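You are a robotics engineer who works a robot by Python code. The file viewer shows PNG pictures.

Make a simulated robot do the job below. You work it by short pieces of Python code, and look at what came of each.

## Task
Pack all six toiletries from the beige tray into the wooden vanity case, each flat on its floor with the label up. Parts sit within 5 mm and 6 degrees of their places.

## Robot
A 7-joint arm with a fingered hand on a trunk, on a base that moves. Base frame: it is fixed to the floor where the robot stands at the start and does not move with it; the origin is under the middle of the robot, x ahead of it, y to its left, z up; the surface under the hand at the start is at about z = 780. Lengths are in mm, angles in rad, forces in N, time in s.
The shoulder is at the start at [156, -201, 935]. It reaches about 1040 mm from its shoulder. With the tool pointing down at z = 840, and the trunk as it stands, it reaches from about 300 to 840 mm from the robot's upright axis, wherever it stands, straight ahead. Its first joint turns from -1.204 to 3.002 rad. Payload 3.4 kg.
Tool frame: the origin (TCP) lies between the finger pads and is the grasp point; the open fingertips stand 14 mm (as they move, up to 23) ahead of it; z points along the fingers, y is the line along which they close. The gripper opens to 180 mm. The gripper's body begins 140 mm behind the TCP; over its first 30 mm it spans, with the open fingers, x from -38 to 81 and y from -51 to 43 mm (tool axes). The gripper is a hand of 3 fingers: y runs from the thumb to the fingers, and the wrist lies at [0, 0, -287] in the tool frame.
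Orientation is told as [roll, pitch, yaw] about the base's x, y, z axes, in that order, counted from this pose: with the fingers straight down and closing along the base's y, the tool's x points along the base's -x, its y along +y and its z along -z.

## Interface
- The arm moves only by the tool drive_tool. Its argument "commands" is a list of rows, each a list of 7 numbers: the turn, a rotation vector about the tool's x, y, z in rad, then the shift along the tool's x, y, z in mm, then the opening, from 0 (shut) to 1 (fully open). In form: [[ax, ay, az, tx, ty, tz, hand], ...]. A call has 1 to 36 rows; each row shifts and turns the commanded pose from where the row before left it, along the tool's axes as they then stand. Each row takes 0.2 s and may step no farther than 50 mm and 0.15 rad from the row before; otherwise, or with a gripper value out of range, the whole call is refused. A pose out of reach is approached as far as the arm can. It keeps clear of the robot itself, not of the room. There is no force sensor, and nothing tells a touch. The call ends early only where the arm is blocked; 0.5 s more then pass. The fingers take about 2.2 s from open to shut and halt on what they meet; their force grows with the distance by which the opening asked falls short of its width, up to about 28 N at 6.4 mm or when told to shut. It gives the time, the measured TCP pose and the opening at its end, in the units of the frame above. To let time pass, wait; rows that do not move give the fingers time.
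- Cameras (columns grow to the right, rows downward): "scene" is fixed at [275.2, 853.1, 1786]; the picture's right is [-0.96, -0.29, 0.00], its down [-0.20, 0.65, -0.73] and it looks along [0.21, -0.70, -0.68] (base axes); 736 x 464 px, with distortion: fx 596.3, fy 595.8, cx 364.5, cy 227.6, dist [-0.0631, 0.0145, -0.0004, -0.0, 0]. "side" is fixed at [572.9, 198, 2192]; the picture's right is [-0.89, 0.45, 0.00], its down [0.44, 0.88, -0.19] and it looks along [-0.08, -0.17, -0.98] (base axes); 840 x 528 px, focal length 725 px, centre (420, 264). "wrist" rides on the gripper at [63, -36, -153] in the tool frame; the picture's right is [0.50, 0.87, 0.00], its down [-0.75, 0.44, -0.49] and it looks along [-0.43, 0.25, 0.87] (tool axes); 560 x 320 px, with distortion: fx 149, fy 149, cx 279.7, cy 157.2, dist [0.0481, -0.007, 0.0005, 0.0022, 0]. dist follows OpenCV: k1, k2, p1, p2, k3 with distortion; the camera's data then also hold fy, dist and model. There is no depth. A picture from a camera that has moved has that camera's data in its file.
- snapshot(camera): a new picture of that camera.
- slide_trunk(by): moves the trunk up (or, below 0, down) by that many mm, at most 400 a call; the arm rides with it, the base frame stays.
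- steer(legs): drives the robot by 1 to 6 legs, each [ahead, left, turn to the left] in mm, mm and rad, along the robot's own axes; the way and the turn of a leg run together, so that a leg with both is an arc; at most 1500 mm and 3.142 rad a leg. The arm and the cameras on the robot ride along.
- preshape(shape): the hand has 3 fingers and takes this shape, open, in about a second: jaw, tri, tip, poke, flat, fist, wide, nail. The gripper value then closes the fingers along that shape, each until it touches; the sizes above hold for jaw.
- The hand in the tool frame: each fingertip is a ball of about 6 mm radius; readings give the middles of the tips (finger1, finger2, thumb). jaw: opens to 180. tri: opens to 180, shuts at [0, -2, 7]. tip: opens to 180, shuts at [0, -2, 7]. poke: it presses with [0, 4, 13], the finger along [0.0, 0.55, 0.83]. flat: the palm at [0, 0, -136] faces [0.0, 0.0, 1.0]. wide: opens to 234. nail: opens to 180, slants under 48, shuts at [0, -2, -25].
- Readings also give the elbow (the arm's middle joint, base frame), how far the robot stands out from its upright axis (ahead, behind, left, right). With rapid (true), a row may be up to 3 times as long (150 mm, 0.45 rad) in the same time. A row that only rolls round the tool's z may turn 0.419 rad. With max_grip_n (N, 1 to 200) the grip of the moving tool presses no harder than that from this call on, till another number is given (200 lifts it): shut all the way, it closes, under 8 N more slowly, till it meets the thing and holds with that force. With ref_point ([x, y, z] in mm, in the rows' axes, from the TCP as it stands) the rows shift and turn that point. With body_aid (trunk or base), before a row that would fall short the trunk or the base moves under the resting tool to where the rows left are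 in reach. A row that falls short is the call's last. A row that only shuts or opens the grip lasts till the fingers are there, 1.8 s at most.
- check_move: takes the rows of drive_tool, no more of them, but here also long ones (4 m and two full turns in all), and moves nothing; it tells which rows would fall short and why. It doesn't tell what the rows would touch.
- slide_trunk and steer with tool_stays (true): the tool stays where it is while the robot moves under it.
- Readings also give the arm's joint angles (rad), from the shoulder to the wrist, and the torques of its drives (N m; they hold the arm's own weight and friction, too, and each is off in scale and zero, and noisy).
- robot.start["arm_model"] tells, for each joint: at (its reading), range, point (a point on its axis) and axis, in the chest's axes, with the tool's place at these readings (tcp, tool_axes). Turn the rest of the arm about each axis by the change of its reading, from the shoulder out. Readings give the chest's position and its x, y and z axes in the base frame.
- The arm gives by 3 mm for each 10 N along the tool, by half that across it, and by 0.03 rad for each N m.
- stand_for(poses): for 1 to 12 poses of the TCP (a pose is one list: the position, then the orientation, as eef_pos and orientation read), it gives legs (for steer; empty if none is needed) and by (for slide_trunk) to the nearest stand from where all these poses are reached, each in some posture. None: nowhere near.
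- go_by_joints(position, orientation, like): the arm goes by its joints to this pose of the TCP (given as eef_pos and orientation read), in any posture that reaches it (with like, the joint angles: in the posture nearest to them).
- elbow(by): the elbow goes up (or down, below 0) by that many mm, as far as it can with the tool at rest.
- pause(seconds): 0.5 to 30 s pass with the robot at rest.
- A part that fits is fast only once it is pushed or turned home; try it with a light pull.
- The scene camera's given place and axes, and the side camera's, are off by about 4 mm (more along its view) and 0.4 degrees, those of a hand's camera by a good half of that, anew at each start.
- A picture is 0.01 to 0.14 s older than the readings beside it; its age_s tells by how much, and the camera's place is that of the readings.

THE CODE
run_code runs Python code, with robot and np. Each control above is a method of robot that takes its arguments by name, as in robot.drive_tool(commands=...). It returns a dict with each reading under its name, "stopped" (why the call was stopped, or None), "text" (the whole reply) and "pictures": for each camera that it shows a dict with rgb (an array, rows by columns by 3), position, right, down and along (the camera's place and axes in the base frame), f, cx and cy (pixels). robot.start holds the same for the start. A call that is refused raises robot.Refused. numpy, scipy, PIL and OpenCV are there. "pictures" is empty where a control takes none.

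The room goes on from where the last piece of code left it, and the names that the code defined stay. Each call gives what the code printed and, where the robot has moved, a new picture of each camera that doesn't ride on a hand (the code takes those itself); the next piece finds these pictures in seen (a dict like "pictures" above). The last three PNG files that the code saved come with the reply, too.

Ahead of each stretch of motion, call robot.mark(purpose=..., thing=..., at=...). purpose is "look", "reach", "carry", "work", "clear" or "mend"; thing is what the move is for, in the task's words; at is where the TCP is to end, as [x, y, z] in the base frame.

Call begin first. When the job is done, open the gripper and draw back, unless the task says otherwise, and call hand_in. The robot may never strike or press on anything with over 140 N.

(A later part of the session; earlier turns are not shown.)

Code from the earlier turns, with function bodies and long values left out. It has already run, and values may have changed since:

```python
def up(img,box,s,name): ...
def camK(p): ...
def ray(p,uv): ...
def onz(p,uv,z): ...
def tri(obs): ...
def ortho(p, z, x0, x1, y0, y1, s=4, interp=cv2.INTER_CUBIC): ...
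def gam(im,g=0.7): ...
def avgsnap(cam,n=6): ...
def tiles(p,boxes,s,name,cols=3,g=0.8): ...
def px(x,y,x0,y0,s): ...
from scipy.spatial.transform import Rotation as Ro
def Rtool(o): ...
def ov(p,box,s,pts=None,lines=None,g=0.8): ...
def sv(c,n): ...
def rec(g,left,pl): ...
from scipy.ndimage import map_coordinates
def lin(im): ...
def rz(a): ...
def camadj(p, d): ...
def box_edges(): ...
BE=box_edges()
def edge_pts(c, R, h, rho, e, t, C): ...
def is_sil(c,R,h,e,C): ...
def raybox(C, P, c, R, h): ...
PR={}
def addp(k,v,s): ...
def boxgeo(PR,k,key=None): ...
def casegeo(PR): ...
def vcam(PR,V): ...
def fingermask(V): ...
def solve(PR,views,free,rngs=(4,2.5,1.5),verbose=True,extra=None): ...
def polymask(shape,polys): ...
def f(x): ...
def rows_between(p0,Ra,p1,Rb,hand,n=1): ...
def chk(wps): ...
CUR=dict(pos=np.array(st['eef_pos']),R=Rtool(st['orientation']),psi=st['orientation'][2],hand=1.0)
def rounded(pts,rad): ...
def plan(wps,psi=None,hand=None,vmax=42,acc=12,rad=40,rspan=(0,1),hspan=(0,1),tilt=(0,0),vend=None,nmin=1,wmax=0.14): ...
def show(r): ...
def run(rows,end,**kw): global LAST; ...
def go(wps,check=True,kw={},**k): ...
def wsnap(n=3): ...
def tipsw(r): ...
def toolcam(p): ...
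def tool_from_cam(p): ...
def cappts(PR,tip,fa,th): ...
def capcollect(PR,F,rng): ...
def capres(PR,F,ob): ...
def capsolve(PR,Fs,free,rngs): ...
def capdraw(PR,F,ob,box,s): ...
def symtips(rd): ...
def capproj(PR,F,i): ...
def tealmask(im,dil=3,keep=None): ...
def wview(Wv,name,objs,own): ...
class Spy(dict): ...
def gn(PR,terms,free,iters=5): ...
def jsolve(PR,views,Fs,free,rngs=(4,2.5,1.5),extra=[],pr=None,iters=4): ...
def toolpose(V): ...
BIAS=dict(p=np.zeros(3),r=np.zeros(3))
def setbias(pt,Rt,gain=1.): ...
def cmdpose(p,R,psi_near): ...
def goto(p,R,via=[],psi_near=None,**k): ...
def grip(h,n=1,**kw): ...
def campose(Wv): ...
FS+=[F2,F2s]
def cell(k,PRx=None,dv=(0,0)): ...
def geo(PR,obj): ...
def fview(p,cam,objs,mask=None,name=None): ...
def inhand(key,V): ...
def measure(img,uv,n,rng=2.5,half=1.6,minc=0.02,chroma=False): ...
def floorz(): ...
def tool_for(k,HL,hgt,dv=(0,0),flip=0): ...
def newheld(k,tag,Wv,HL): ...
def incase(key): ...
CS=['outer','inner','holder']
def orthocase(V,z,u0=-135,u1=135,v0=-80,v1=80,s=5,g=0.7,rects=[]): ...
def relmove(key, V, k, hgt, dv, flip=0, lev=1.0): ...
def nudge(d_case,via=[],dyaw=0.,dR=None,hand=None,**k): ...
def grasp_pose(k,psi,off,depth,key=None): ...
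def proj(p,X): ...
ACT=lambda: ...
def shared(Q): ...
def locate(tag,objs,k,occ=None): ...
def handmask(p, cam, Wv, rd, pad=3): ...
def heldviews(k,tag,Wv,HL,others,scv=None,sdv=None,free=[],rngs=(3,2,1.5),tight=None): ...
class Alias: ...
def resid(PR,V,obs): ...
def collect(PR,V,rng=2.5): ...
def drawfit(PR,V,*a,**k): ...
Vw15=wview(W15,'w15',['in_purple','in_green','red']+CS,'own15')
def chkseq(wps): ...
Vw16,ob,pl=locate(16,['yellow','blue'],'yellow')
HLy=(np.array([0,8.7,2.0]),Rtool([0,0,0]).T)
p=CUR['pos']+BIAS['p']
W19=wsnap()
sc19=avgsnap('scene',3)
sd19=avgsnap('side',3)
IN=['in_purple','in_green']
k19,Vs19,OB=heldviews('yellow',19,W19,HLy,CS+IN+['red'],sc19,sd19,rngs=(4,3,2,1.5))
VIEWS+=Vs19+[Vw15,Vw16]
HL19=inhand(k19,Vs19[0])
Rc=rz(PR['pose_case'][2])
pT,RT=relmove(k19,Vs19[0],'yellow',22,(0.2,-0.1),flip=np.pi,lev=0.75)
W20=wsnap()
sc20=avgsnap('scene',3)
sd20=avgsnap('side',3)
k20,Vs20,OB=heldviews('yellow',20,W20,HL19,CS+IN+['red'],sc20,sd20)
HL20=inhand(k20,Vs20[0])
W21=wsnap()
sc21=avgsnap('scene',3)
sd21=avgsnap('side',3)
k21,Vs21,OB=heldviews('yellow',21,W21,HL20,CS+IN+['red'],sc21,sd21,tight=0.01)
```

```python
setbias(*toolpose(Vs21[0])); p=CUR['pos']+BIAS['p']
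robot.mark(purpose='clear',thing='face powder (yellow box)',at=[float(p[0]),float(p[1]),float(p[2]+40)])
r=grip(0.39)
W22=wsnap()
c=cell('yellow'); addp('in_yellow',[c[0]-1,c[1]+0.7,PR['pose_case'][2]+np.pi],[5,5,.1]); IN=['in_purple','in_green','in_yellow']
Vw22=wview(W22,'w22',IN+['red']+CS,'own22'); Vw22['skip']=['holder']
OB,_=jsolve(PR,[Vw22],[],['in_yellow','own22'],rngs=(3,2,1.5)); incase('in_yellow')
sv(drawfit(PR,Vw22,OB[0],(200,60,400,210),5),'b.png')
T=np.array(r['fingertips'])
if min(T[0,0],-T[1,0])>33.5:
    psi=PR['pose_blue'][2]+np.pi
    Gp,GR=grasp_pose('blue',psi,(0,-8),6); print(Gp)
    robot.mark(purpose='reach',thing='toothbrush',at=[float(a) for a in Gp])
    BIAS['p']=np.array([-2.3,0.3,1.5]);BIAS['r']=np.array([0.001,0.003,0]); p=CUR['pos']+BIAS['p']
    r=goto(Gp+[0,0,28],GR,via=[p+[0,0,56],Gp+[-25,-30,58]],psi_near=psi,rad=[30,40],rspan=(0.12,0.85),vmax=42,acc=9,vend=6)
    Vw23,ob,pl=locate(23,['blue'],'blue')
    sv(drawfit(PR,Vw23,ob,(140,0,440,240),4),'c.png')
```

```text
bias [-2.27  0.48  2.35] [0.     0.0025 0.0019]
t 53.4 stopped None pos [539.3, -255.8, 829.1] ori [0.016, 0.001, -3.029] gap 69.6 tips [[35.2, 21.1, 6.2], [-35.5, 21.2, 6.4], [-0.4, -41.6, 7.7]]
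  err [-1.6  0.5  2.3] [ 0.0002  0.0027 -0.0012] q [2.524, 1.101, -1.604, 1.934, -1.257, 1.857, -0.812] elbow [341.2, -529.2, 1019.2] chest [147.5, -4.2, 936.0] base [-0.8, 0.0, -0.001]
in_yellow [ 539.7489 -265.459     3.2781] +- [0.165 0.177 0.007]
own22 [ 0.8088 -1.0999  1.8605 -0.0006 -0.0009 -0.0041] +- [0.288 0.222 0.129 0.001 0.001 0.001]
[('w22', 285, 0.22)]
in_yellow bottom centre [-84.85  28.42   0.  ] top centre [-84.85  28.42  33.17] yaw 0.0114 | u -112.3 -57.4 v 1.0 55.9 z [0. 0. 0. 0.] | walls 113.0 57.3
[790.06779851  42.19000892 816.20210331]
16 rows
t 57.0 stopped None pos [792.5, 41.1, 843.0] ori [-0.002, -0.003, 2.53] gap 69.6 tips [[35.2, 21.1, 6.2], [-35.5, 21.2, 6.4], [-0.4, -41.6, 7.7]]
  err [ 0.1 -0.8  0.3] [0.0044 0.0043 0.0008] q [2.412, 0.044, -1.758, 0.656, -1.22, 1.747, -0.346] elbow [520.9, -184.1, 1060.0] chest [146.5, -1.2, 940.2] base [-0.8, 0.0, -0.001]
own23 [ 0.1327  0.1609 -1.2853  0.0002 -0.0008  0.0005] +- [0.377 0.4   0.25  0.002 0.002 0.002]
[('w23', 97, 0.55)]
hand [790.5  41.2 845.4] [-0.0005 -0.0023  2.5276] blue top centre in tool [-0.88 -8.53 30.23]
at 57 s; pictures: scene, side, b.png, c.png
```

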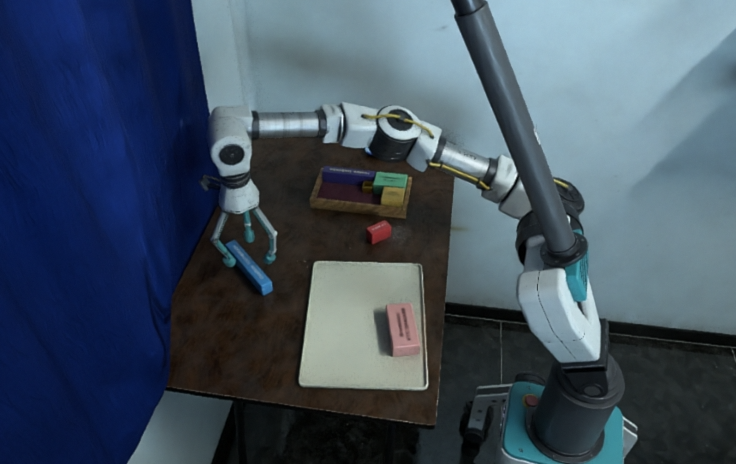

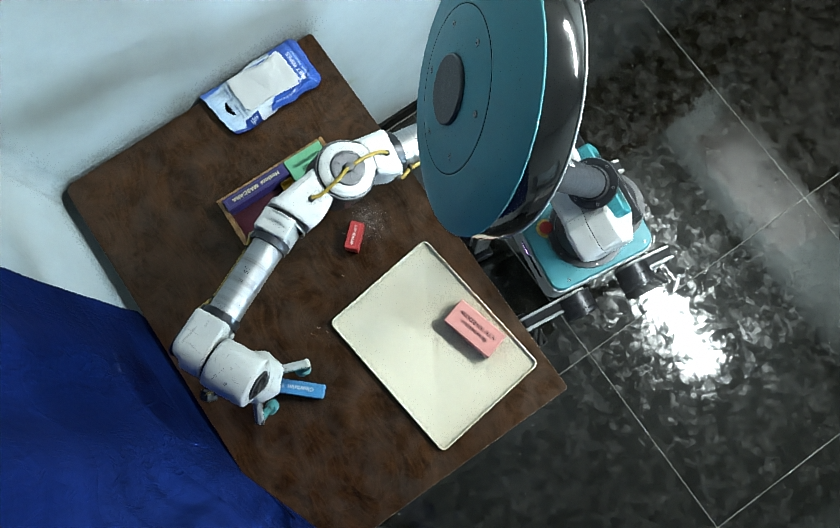

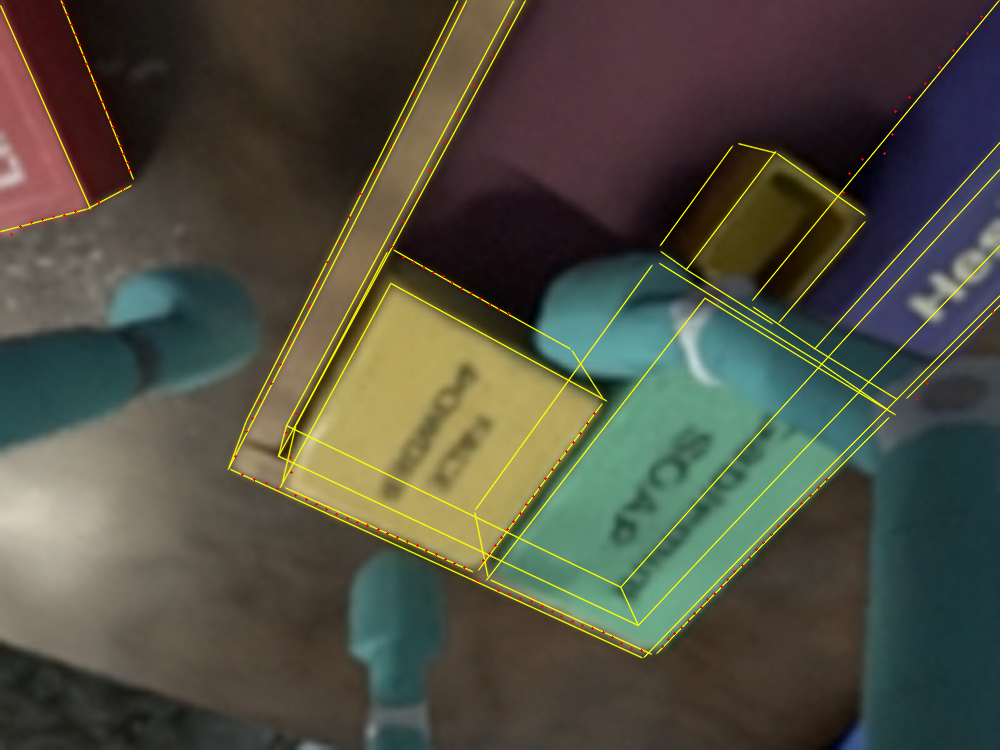

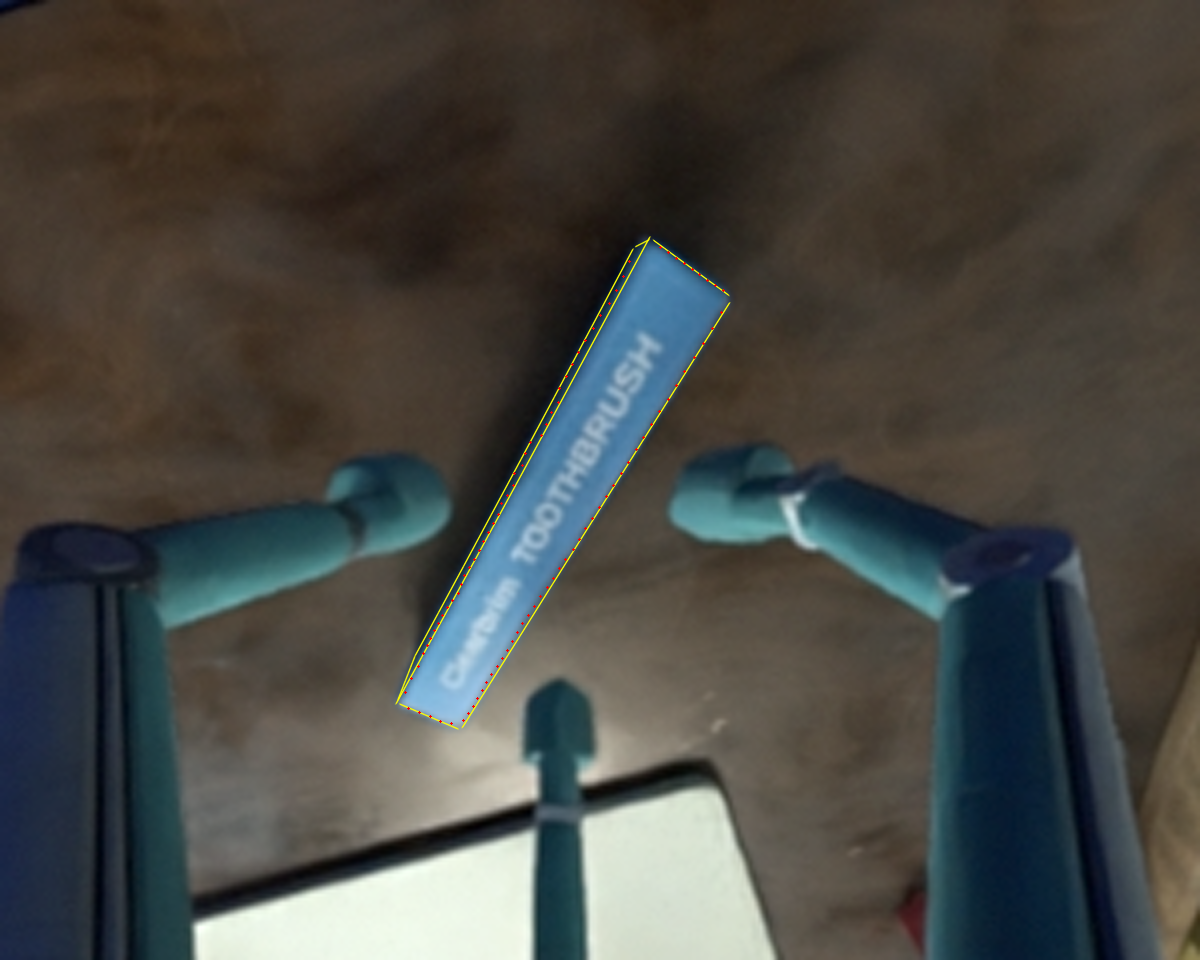

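```python
def edge_pts(c,R,h,rho,e,t,C):
    ax,a1,s1,a2,s2=e[:5]
    P=np.zeros((len(t),3)); P[:,ax]=t*(h[ax]-rho); P[:,a1]=s1*(h[a1]-rho); P[:,a2]=s2*(h[a2]-rho)
    P=c+P@R.T; d=R[:,ax]
    n=np.cross(d,P-C); n/=np.linalg.norm(n,axis=1)[:,None]
    if len(e)>5:
        n*=np.sign(n@(s1*R[:,a1]))[:,None]
        return P+rho*(0.7*s1*R[:,a1]+0.7*s2*R[:,a2]),d,n
    n*=np.sign(n@(s1*R[:,a1]+s2*R[:,a2]))[:,None]
    return P+rho*n,d,n
def _collect(PR,V,rng=2.5,step=2.0):
    p=vcam(PR,V); C=p['position']; img=V['img']; H_,W_=img.shape[:2]
    G={o:geo(PR,o) for o in V['objs']}; obs=[]; walls=[]
    if 'outer' in G:
        c,R,h,_=G['outer']; t=PR['size_case'][3]
        for ax in(0,1):
            for s in(-1,1):
                hh=h.copy();hh[ax]=t/2; cc=c+R[:,ax]*s*(h[ax]-t/2); walls.append((cc,R,hh-0.3))
    for o,(c,R,h,rho) in G.items():
        if o in V.get('skip',()): continue
        Cl=R.T@(C-c)
        for e in BE:
            ax,a1,s1,a2,s2=e; wt=1.
            if o=='inner':
                if ax==2: continue
                seen_wall=(s1*Cl[a1]<h[a1])
                if seen_wall and s2==1: continue
                if (not seen_wall) and s2==-1: continue
            elif not is_sil(c,R,h,e,C):
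                if ax!=2 and s2==1 and s1*Cl[a1]>h[a1] and o!='outer' and V['cam']=='wrist': e=e+('i',); wt=0.5
                else: continue
            bottom=(ax!=2 and s2==-1)
            chroma=(o in('pink',) or (bottom and o=='purple')) and len(e)==5
            ends=proj(p,edge_pts(c,R,h,rho,e,np.array([-1,1.]),C)[0]); ln=np.linalg.norm(ends[1]-ends[0])
            if ln<6 or ln>2000: continue
            m=1-2*2.2/ln; n=int(min(max(2,ln*m/step),40)); t=np.linspace(-m,m,n)
            P,d,nn=edge_pts(c,R,h,rho,e,t,C)
            if ((P-C)@p['along']).min()<30: continue
            uv=proj(p,P); tg=proj(p,P+d*.5)-uv; tg/=np.linalg.norm(tg,axis=1)[:,None]
            nr=np.c_[-tg[:,1],tg[:,0]]; nr*=np.sign(((proj(p,P+nn*.5)-uv)*nr).sum(1))[:,None]
            ok=(uv[:,0]>6)&(uv[:,0]<W_-7)&(uv[:,1]>6)&(uv[:,1]<H_-7)
            if V['cam']=='wrist' and o!='inner' and ax!=2 and (bottom or len(e)>5):
                wd=np.abs(((proj(p,P-s2*R[:,2]*2*h[2])-uv)*nr).sum(1))
                ok&=wd>(3.5 if o!='outer' else 0)
            dist=np.linalg.norm(P.mean(0)-C); mg=2.0*dist/p['f']
            for o2,(c2,R2,h2,_) in G.items():
                if o2 in(o,'outer','inner'): continue
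                for sh in(-mg,0,mg): ok&=~raybox(C,P+sh*nn+(C-P)*2/dist,c2,R2,h2)
            if o!='outer':
                for wl in walls:
                    for sh in((0,) if o=='inner' else (0,mg)): ok&=~raybox(C,P+sh*nn+(C-P)*1e-3,*wl)
            if V.get('mask') is not None:
                ui=np.clip(np.round(uv).astype(int),0,[W_-1,H_-1]); ok&=~V['mask'][ui[:,1],ui[:,0]]
            if ok.sum()<1: continue
            off,con=measure(img,uv[ok],nr[ok],rng=rng,half=V.get('half',1.6),minc=0.05 if len(e)==5 else 0.15,chroma=chroma)
            g=np.isfinite(off)
            if g.sum()<1: continue
            U=uv[ok][g]+off[g,None]*nr[ok][g]; N=nr[ok][g]
            lum=lambda Q: map_coordinates(img.mean(2),[Q[:,1],Q[:,0]],order=1)
            li,lo=lum(U-2*N),lum(U+2*N)
            con=np.minimum(con[g],0.15)*wt*(0.6 if bottom and o not in('inner',) and not o.startswith('held') else 1)
            obs.append(dict(o=o,e=e,t=t[ok][g],uv=U,n=N,con=con,sg=(li-lo)/(li+lo+1e-6)*(0 if chroma else 1)))
    return obs
OB,_=jsolve(PR,[Vw23],[],['own23'],rngs=(2,1.5))
pt,Rt=toolpose(Vw23); print(pt); pt[2]=(pt[2]+844.1+843.0)/3; setbias(pt,Rt)
Gp,GR=grasp_pose('blue',PR['pose_blue'][2]+np.pi,(0,-8),6)
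r=goto(Gp,GR,vmax=12,acc=6,vend=4)
Vw24,ob,pl=locate(24,['blue'],'blue'); campose(Vw24['p'])
sv(drawfit(PR,Vw24,ob,(180,20,400,220),5),'b.png')
if abs(pl[0])<3 and abs(pl[1]+8)<2 and abs(pl[2]-1)<1.5:
    r=grip(0.15,max_grip_n=12)
    W25=wsnap(); up(gam(W25['rgb'],.8),(180,20,400,220),5,'c.png')
```

```text
own23 [ 0.2781  0.1234 -1.1063 -0.0004  0.0002 -0.0003] +- [0.377 0.4   0.256 0.002 0.002 0.002]
[('w23', 57, 0.2)]
[790.34954091  40.92192861 845.29628634]
bias [-2.02 -0.97  1.43] [ 0.0023  0.0053 -0.0005]
5 rows
t 58.5 stopped None pos [790.0, 44.2, 816.2] ori [-0.003, -0.002, 2.53] gap 69.6 tips [[35.2, 21.1, 6.2], [-35.5, 21.2, 6.4], [-0.4, -41.6, 7.7]]
  err [-2.1  1.   1.4] [0.0059 0.0052 0.0003] q [2.381, 0.063, -1.761, 0.714, -1.234, 1.703, -0.314] elbow [526.0, -195.6, 1047.5] chest [146.4, -1.2, 940.2] base [-0.8, 0.0, -0.001]
own24 [ 0.9393 -0.1492 -1.6051 -0.0001  0.0011 -0.0003] +- [0.344 0.364 0.191 0.002 0.002 0.002]
[('w24', 61, 0.16)]
hand [789.6  43.1 819.2] [-0.0001 -0.0016  2.5298] blue top centre in tool [ 0.9  -7.52  4.02]
cam-derived [788.8  44.3 817.9] [-0.0009 -0.0019  2.529 ] minus cmd [-3.3  1.1  3.1] [ 0.0042  0.0063 -0.0008]
at 59 s; pictures: scene, side, b.png
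```

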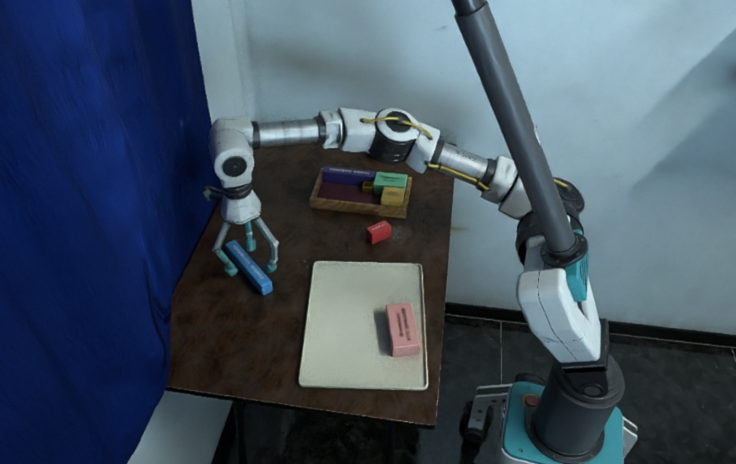

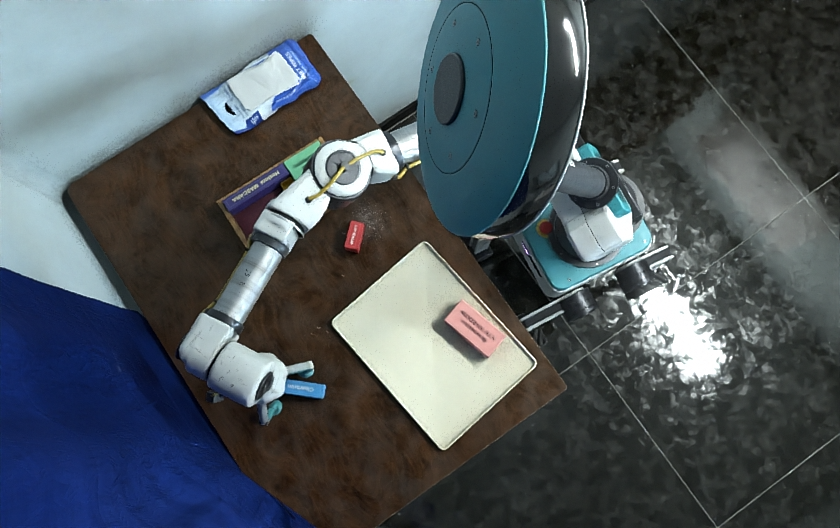

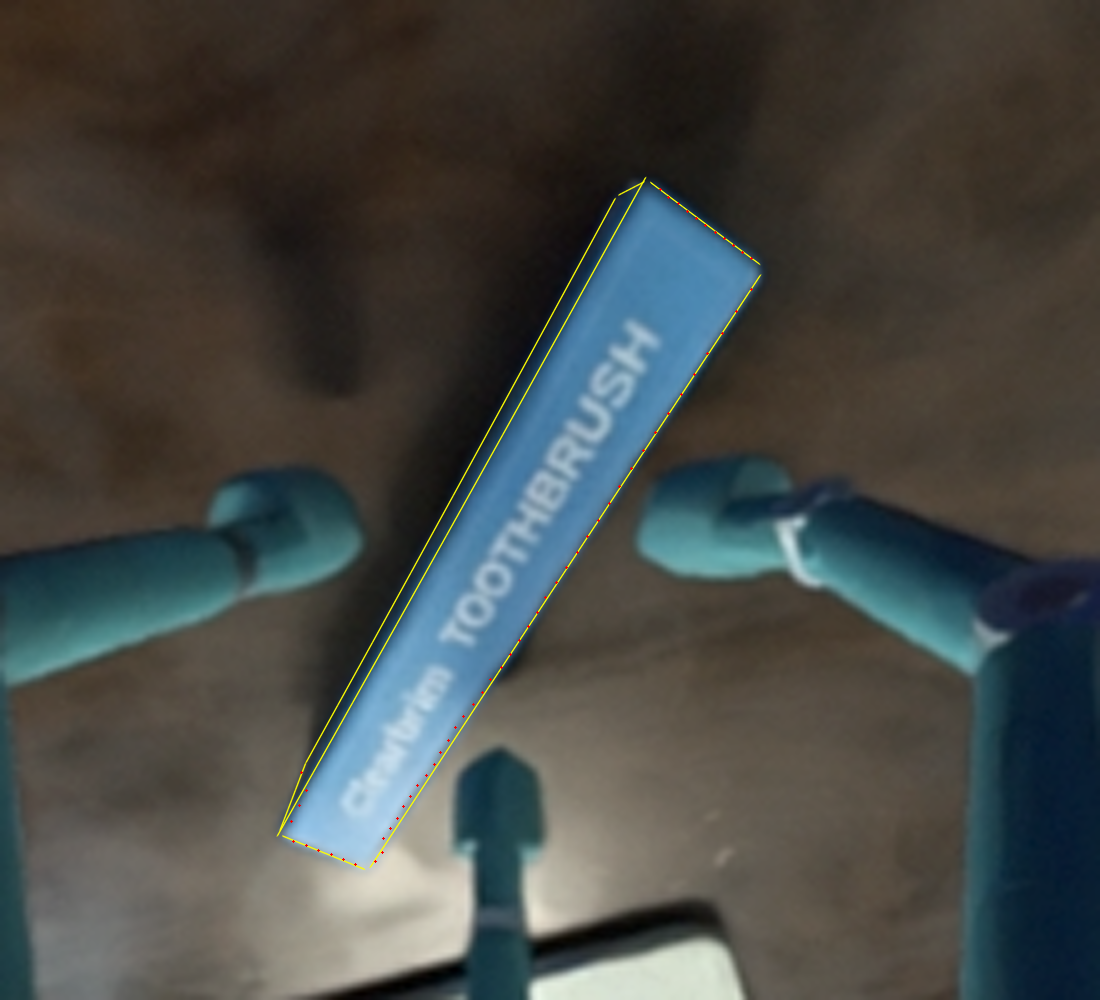

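```python
end=dict(CUR); end['pos']=CUR['pos']+CUR['R']@[0,0,1.3]; end['hand']=0.15
r=run([[0,0,0,0,0,1.3,0.33],[0,0,0,0,0,0,0.15]],end,max_grip_n=12)
W25=wsnap(); campose(W25); up(gam(W25['rgb'],.8),(180,20,400,220),5,'c.png')
sc25=avgsnap('scene',3); up(gam(sc25['rgb'],.7),(200,215,300,305),10,'a.png')
```

```text
t 60.1 stopped None pos [790.5, 44.0, 816.1] ori [-0.003, -0.002, 2.53] gap 33.6 tips [[12.0, 11.5, 5.1], [-12.5, 11.0, 4.6], [0.3, -23.3, 6.4]]
  err [-1.6  0.8  2.6] [0.0059 0.0052 0.0003] q [2.379, 0.063, -1.761, 0.716, -1.236, 1.702, -0.314] elbow [525.3, -195.7, 1053.0] chest [146.5, -1.2, 940.2] base [-0.8, 0.0, -0.001]
cam-derived [788.8  44.5 816.7] [-0.0013 -0.0026  2.5282] minus cmd [-3.3  1.3  3.2] [ 0.0049  0.0066 -0.0016]
at 60 s; pictures: scene, side, c.png, a.png
```

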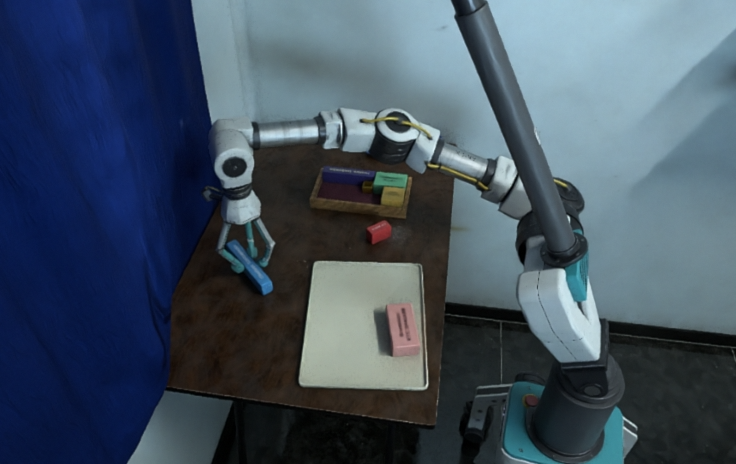

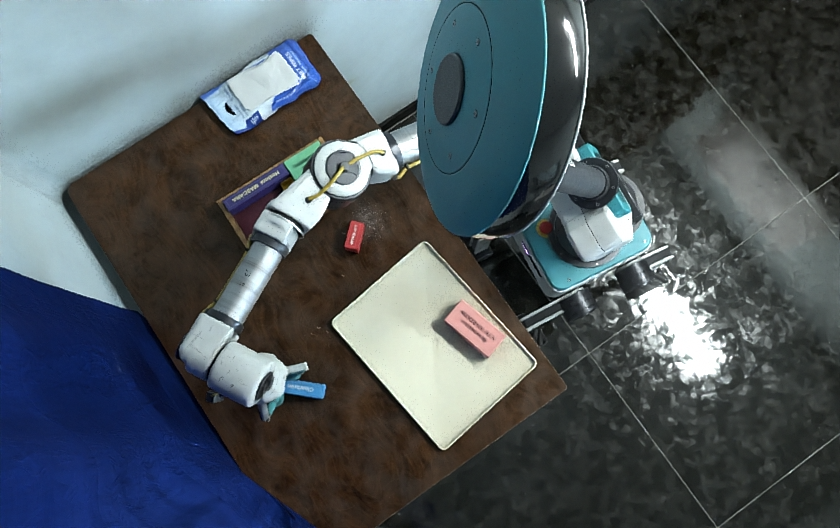

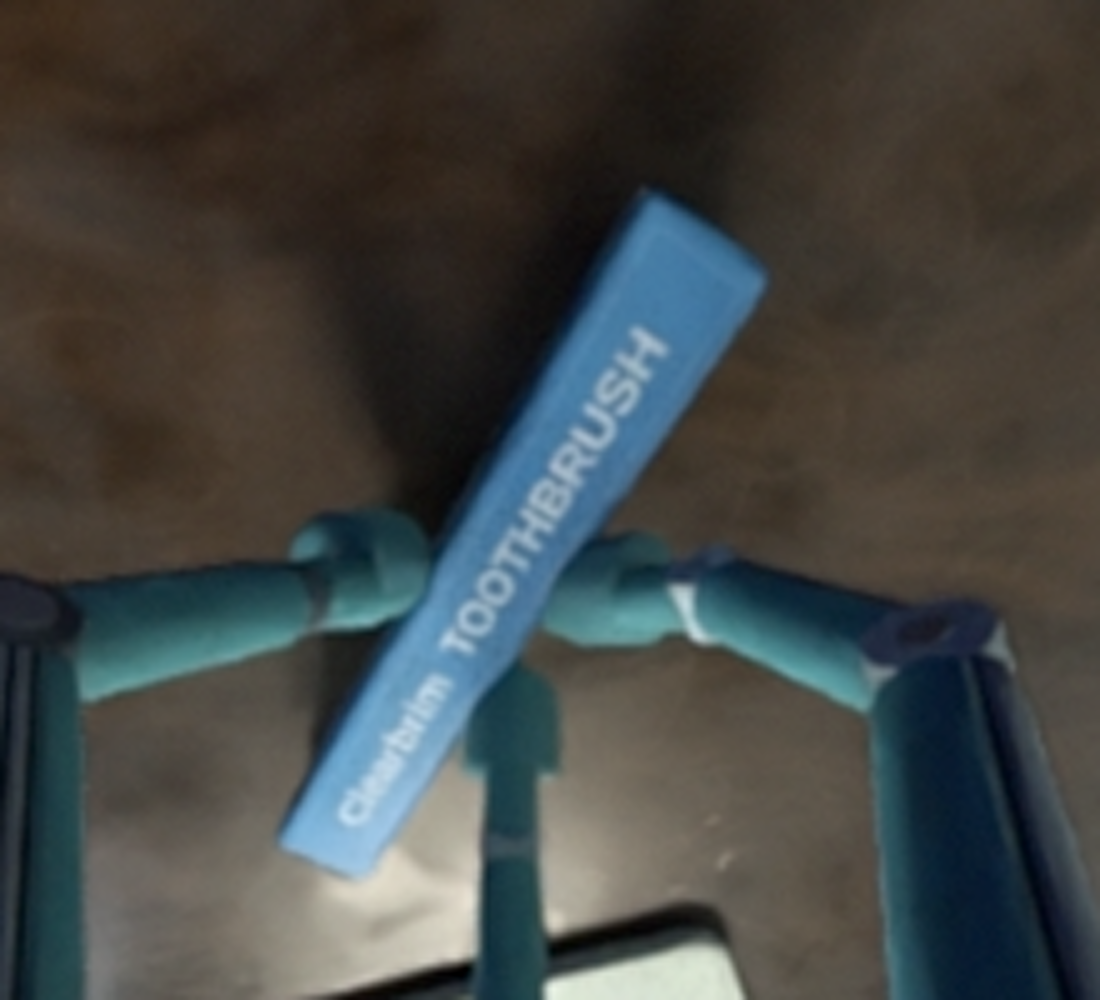

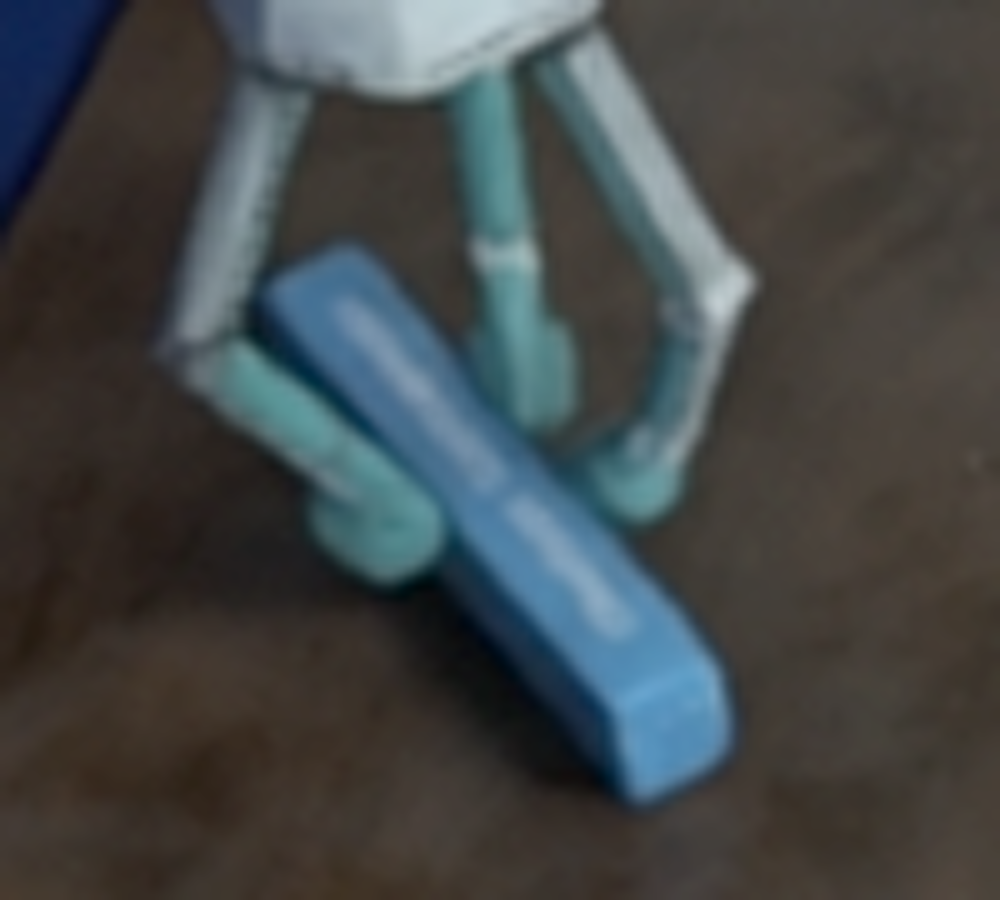

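```python
HLb=(np.array([0.5,-7.5,0.5]),Rtool([0,0,0]).T@Ro.from_euler('x',0.05).as_matrix())
pT,RT=tool_for('blue',HLb,41,dv=(0,-1.2),flip=np.pi); print(pT)
robot.mark(purpose='carry',thing='toothbrush',at=[float(pT[0]),float(pT[1]+3),float(pT[2]-41)])
BIAS['p']=np.array([-2.8,0.3,1.8]);BIAS['r']=np.array([0.003,0.004,-0.004]); p=CUR['pos']+BIAS['p']
r=goto(pT,RT,via=[p+[-3,-3,70],pT+[8,14,26]],psi_near=3.26,rad=[40,26],rspan=(0.1,0.85),vmax=34,acc=7,vend=5)
W26=wsnap(); campose(W26); sc26=avgsnap('scene',3); sd26=avgsnap('side',3)
k26,Vs26,OB=heldviews('blue',26,W26,HLb,CS+IN+['red'],sc26,sd26,rngs=(4,3,2,1.5))
HL26=inhand(k26,Vs26[0]); incase(k26)
sv(drawfit(PR,Vs26[0],OB[0],(170,0,430,220),5),'c.png'); sv(drawfit(PR,Vs26[1],OB[1],(300,145,430,235),9),'a.png'); sv(drawfit(PR,Vs26[2],OB[2],(210,125,380,265),7),'b.png')
```

```text
[ 650.53972462 -246.76404064  866.86424942]
17 rows
t 64.1 stopped None pos [651.2, -245.6, 866.8] ori [-0.05, -0.003, -3.013] gap 32.9 tips [[12.2, 8.6, 4.1], [-11.7, 8.4, 4.7], [-0.1, -24.7, 6.4]]
  err [-2.1  1.5  1.7] [ 0.0026  0.007  -0.0005] q [2.517, 0.901, -1.655, 1.504, -1.262, 1.84, -1.056] elbow [396.0, -481.1, 1044.0] chest [144.7, -5.6, 939.4] base [-0.8, 0.0, -0.001]
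cam-derived [ 650.8 -246.7  867.5] [-0.0478 -0.0022 -3.0139] minus cmd [-2.6  0.3  2.4] [ 0.0005  0.0059 -0.0014]
held_blue#26 [ 649.3774 -237.9139  866.1688   -0.0195    0.0175   -3.0203] +- [0.145 0.191 0.268 0.01  0.004 0.002]
own26 [ 0.5282 -0.3178  0.7494  0.0001 -0.0033 -0.0018] +- [0.324 0.346 0.142 0.001 0.001 0.001]
[('w26', 300, 0.28), ('scene', 215, 0.18), ('side', 267, 0.17)]
top centre in tool [-0.17 -8.83  0.95] world roll,pitch,yaw [-0.0195  0.0175 -3.0203]
held_blue#26 bottom centre [27.94 42.71 40.44] top centre [27.36 42.07 73.36] yaw -0.0038 | u -55.1 110.9 v 29.2 56.2 z [42.1 41.6 39.2 38.7] | walls 113.0 57.3
at 64 s; pictures: scene, side, c.png, a.png, b.png
```

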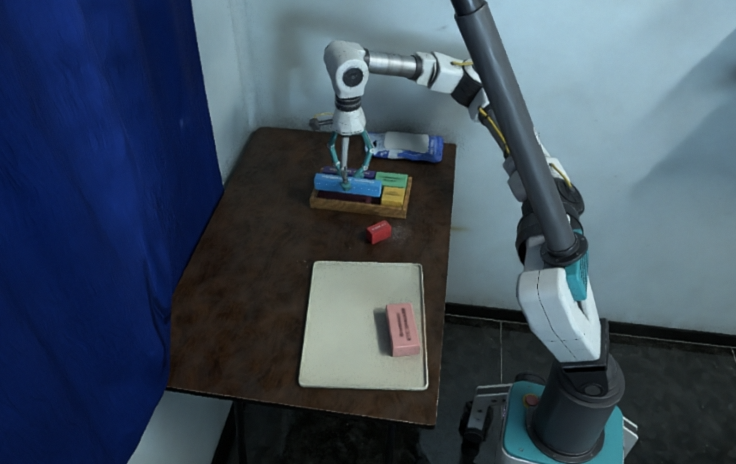

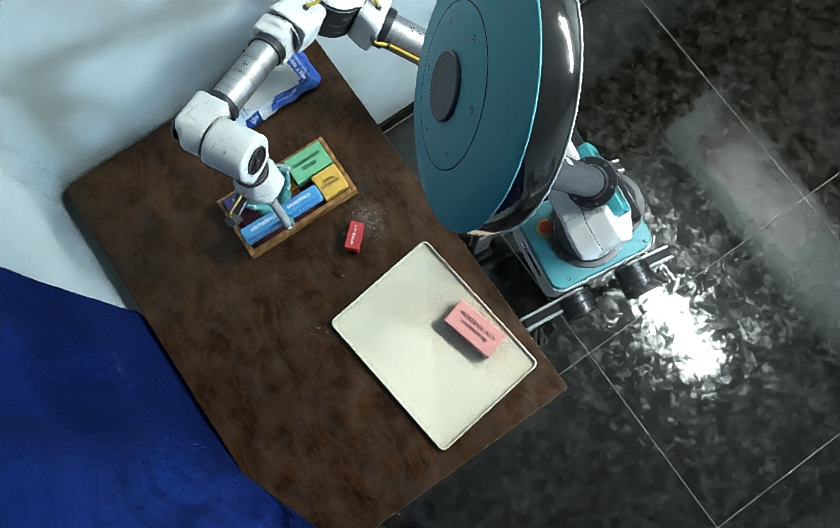

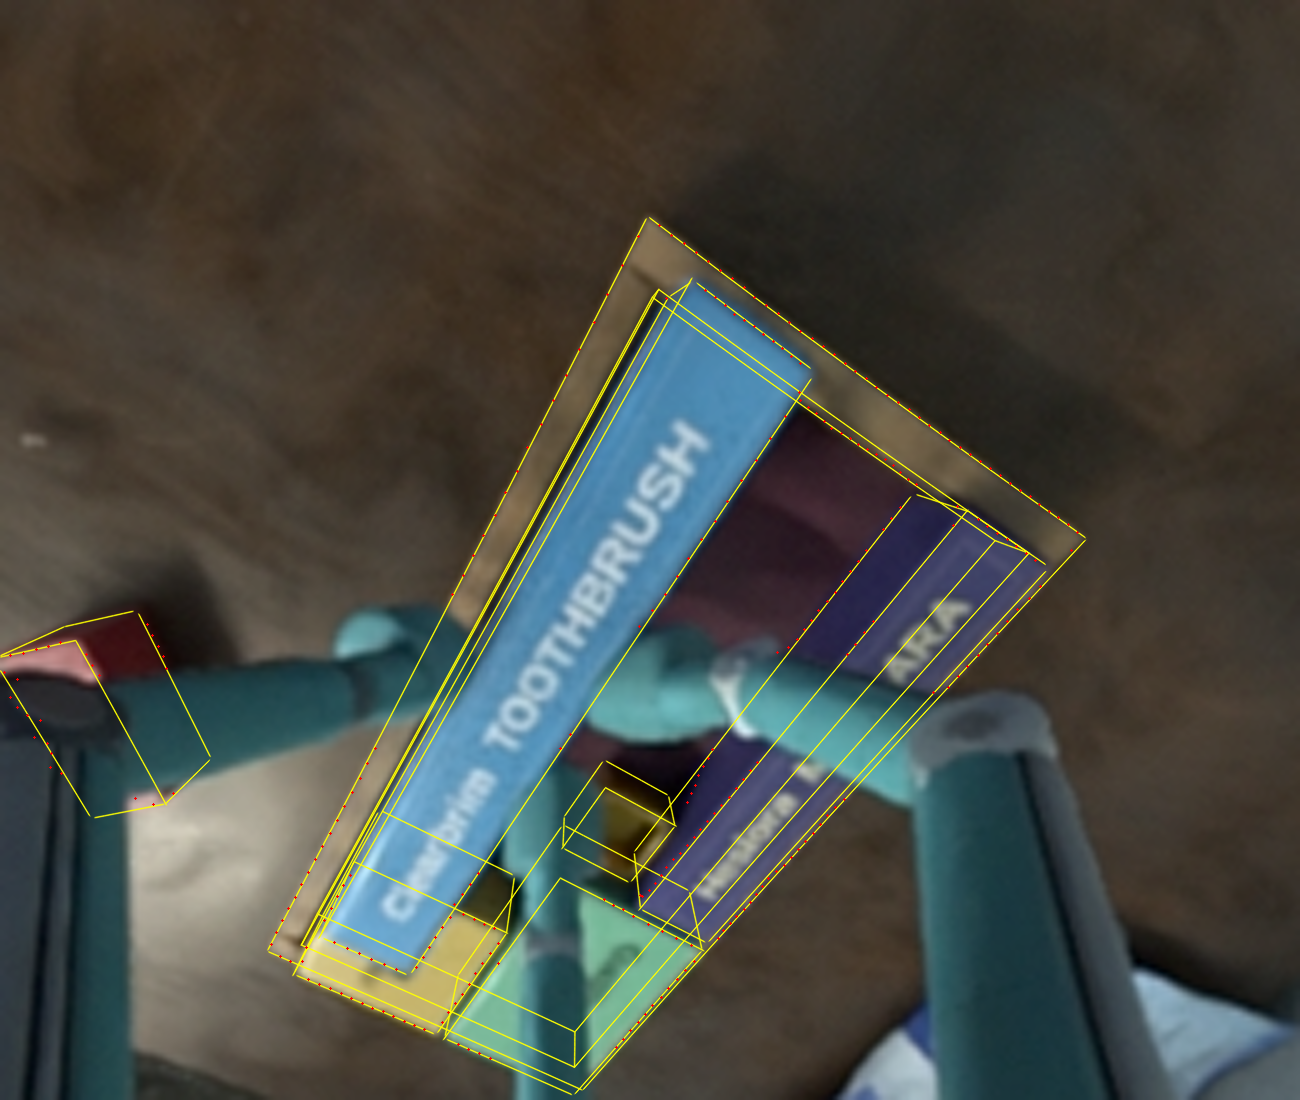

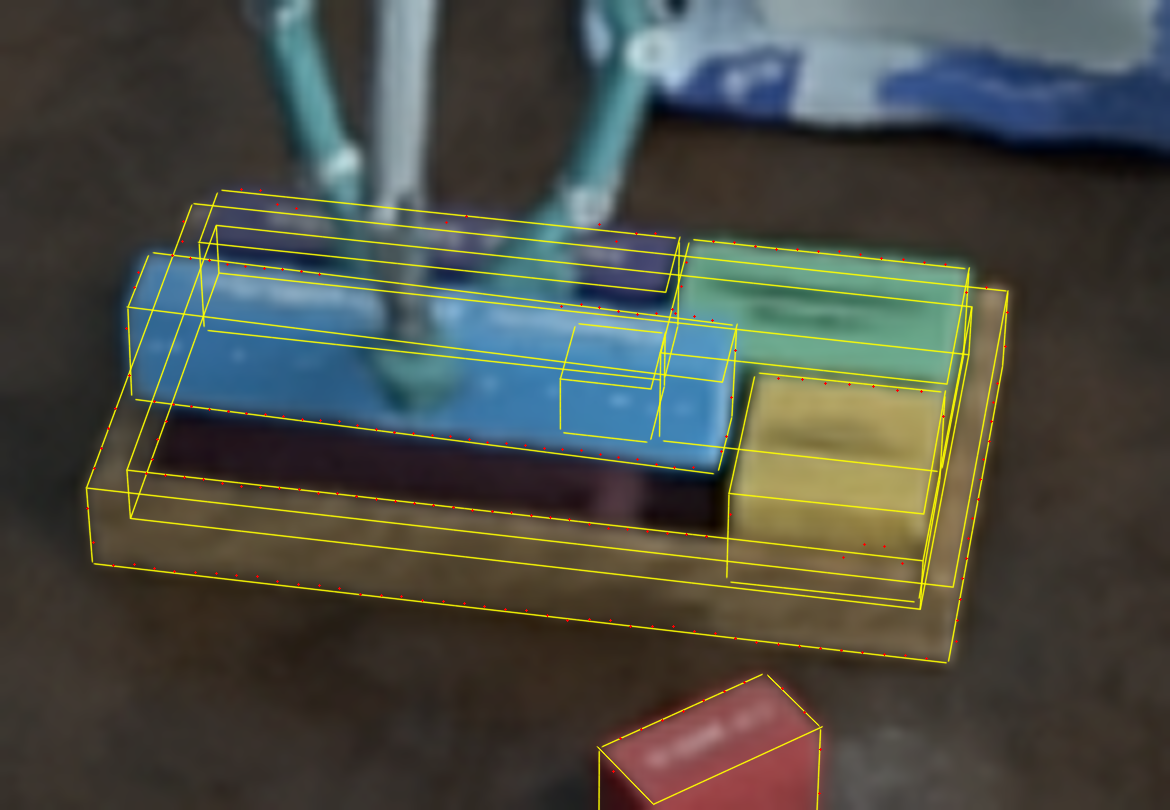

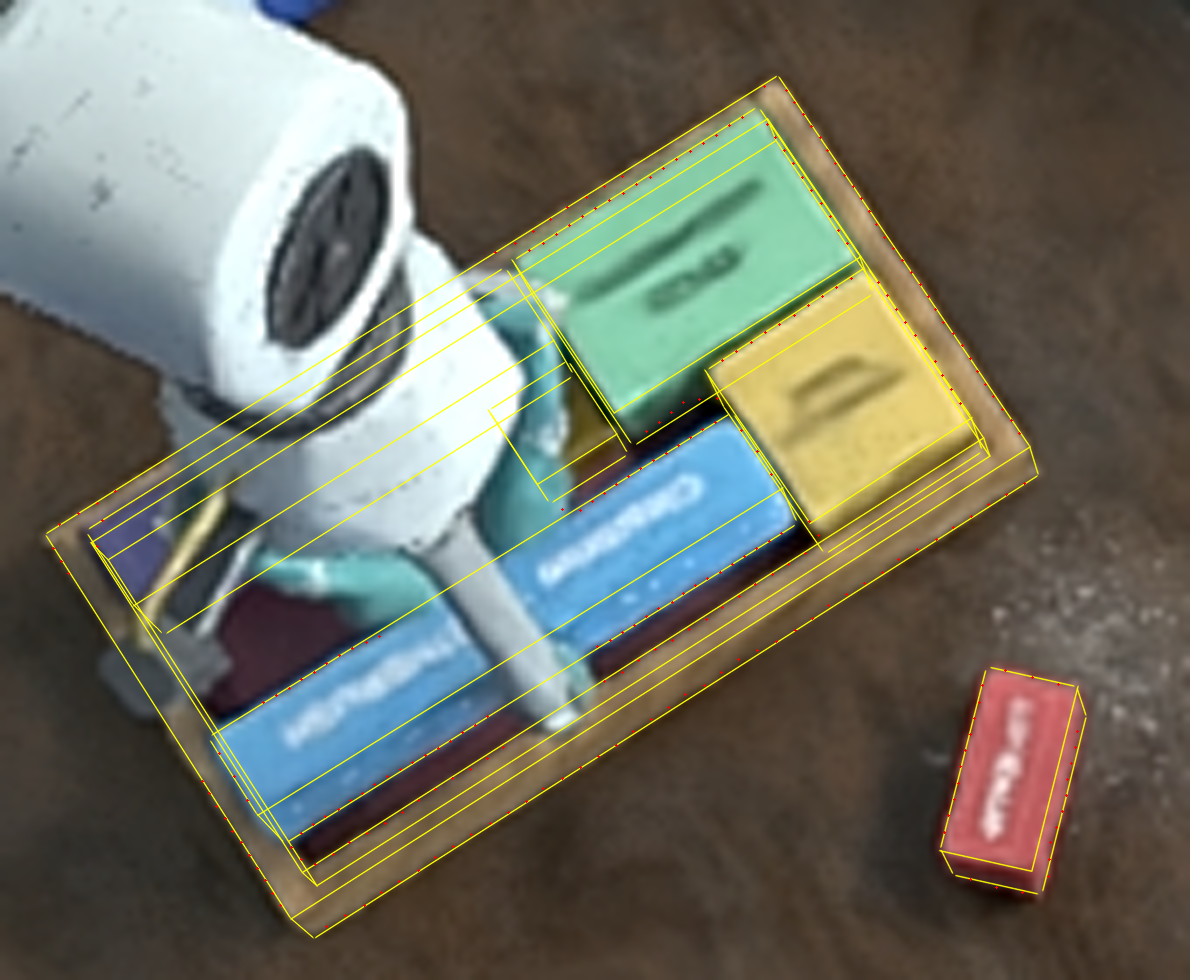

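```python
VIEWS+=Vs26+[Vw22]
OB,OF=jsolve(PR,VIEWS,FS,ACT(),rngs=(1.5,1.5),extra=[shared],iters=3,pr=['cam_wrist','zt','unit','rho','bias_wrist','pose_case','size_case',k26,'own26'])
HL26=inhand(k26,Vs26[0]); [incase(k) for k in [k26]+IN]
Rc=rz(PR['pose_case'][2])
pT,RT=relmove(k26,Vs26[0],'blue',23,(0.,-0.9),flip=np.pi,lev=0.75)
r=goto(pT,RT,via=[pT+[0,0,12]],vmax=7,acc=3,vend=3,rad=4,rspan=(0,0.5))
W27=wsnap(); campose(W27); sc27=avgsnap('scene',3); sd27=avgsnap('side',3)
k27,Vs27,OB=heldviews('blue',27,W27,HL26,CS+IN,sc27,sd27)
HL27=inhand(k27,Vs27[0]); incase(k27)
sv(drawfit(PR,Vs27[0],OB[0],(200,10,420,230),5),'c.png')
```

```text
cam_wrist [-1.2534 -0.1889  3.8693 -0.0017  0.0078  0.0012] +- [0.158 0.344 0.577 0.001 0.001 0.001]
zt [782.3904] +- [0.702]
unit [27.8441  1.4676 33.0861] +- [0.036 0.092 0.156]
rho [0.8436] +- [0.162]
bias_wrist [-0.13] +- [0.042]
pose_case [ 627.4689 -282.8784    0.1249] +- [0.276 0.288 0.001]
size_case [245.3669 133.8391  28.6406   9.6054  10.9735] +- [0.239 0.159 0.175 0.078 0.161]
held_blue#26 [ 649.404  -237.619   866.5366   -0.0096    0.0148   -3.0215] +- [0.286 0.316 0.736 0.01  0.005 0.002]
own26 [ 0.0876 -0.1355  0.2463  0.0002 -0.0025 -0.0009] +- [0.411 0.41  0.291 0.001 0.001 0.001]
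[('scene', 503, 0.15), ('side', 571, 0.18), ('w0', 337, 0.15), ('w1', 296, 0.15), ('w2', 100, 0.1), ('w4', 102, 0.1), ('scene', 43, 0.19), ('w5', 314, 0.24), ('scene', 193, 0.15), ('side', 238, 0.21), ('w8', 246, 0.2), ('w9', 269, 0.16), ('scene', 229, 0.16), ('w12', 354, 0.18), ('scene', 213, 0.17), ('side', 278, 0.2), ('w10', 363, 0.17), ('w19', 316, 0.18), ('scene', 208, 0.18), ('side', 260, 0.18), ('w15', 379, 0.15), ('w16', 116, 0.13), ('w26', 310, 0.19), ('scene', 215, 0.17), ('side', 273, 0.17), ('w22', 373, 0.23)]
top centre in tool [-0.05 -8.83  1.11] world roll,pitch,yaw [-0.0096  0.0148 -3.0215]
held_blue#26 bottom centre [27.89 42.49 40.32] top centre [27.4  42.18 73.17] yaw -0.0047 | u -54.9 110.7 v 28.9 56.1 z [41.7 41.4 39.2 39. ] | walls 113.1 57.3
in_purple bottom centre [ 42.13 -42.46   0.  ] top centre [ 42.13 -42.46  33.36] yaw 0.0013 | u -26.8 111.1 v -55.8 -29.2 z [0. 0. 0. 0.] | walls 113.1 57.3
in_green bottom centre [-70.8  -29.11   0.  ] top centre [-70.8  -29.11  33.06] yaw -0.0016 | u -111.9 -29.7 v -56.3 -2.0 z [0. 0. 0. 0.] | walls 113.1 57.3
in_yellow bottom centre [-85.06  28.65   0.  ] top centre [-85.06  28.65  33.05] yaw 0.0084 | u -112.4 -57.8 v 1.3 56.0 z [0. 0. 0. 0.] | walls 113.1 57.3
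bias [-2.75  0.65  2.13] [ 0.0027  0.0074 -0.0018]
5 rows
t 65.6 stopped None pos [651.2, -247.9, 850.2] ori [-0.038, -0.009, -3.014] gap 32.9 tips [[12.2, 8.6, 4.1], [-11.7, 8.4, 4.7], [-0.1, -24.7, 6.4]]
  err [-2.8  0.4  2.4] [-0.0015  0.0012 -0.0061] q [2.492, 0.906, -1.66, 1.524, -1.279, 1.822, -1.051] elbow [396.4, -484.5, 1039.7] chest [144.7, -5.6, 939.4] base [-0.8, 0.0, -0.001]
cam-derived [ 649.5 -246.9  850.5] [-0.0407 -0.0081 -3.013 ] minus cmd [-4.4  1.4  2.7] [ 0.0013  0.0007 -0.0052]
held_blue#27 [ 649.5839 -238.6189  849.6354   -0.007     0.0029   -3.0234] +- [0.141 0.173 0.268 0.009 0.004 0.002]
own27 [ 1.3078 -0.4494 -0.2686 -0.0006 -0.0014 -0.0001] +- [0.305 0.35  0.13  0.001 0.001 0.001]
[('w27', 316, 0.18), ('scene', 189, 0.17), ('side', 238, 0.16)]
top centre in tool [ 0.19 -8.85  1.22] world roll,pitch,yaw [-0.007   0.0029 -3.0234]
held_blue#27 bottom centre [27.55 41.39 23.42] top centre [27.46 41.16 56.27] yaw -0.0067 | u -55.3 110.4 v 27.7 55.1 z [23.8 23.6 23.3 23.1] | walls 113.1 57.3
at 66 s; pictures: scene, side, c.png
```

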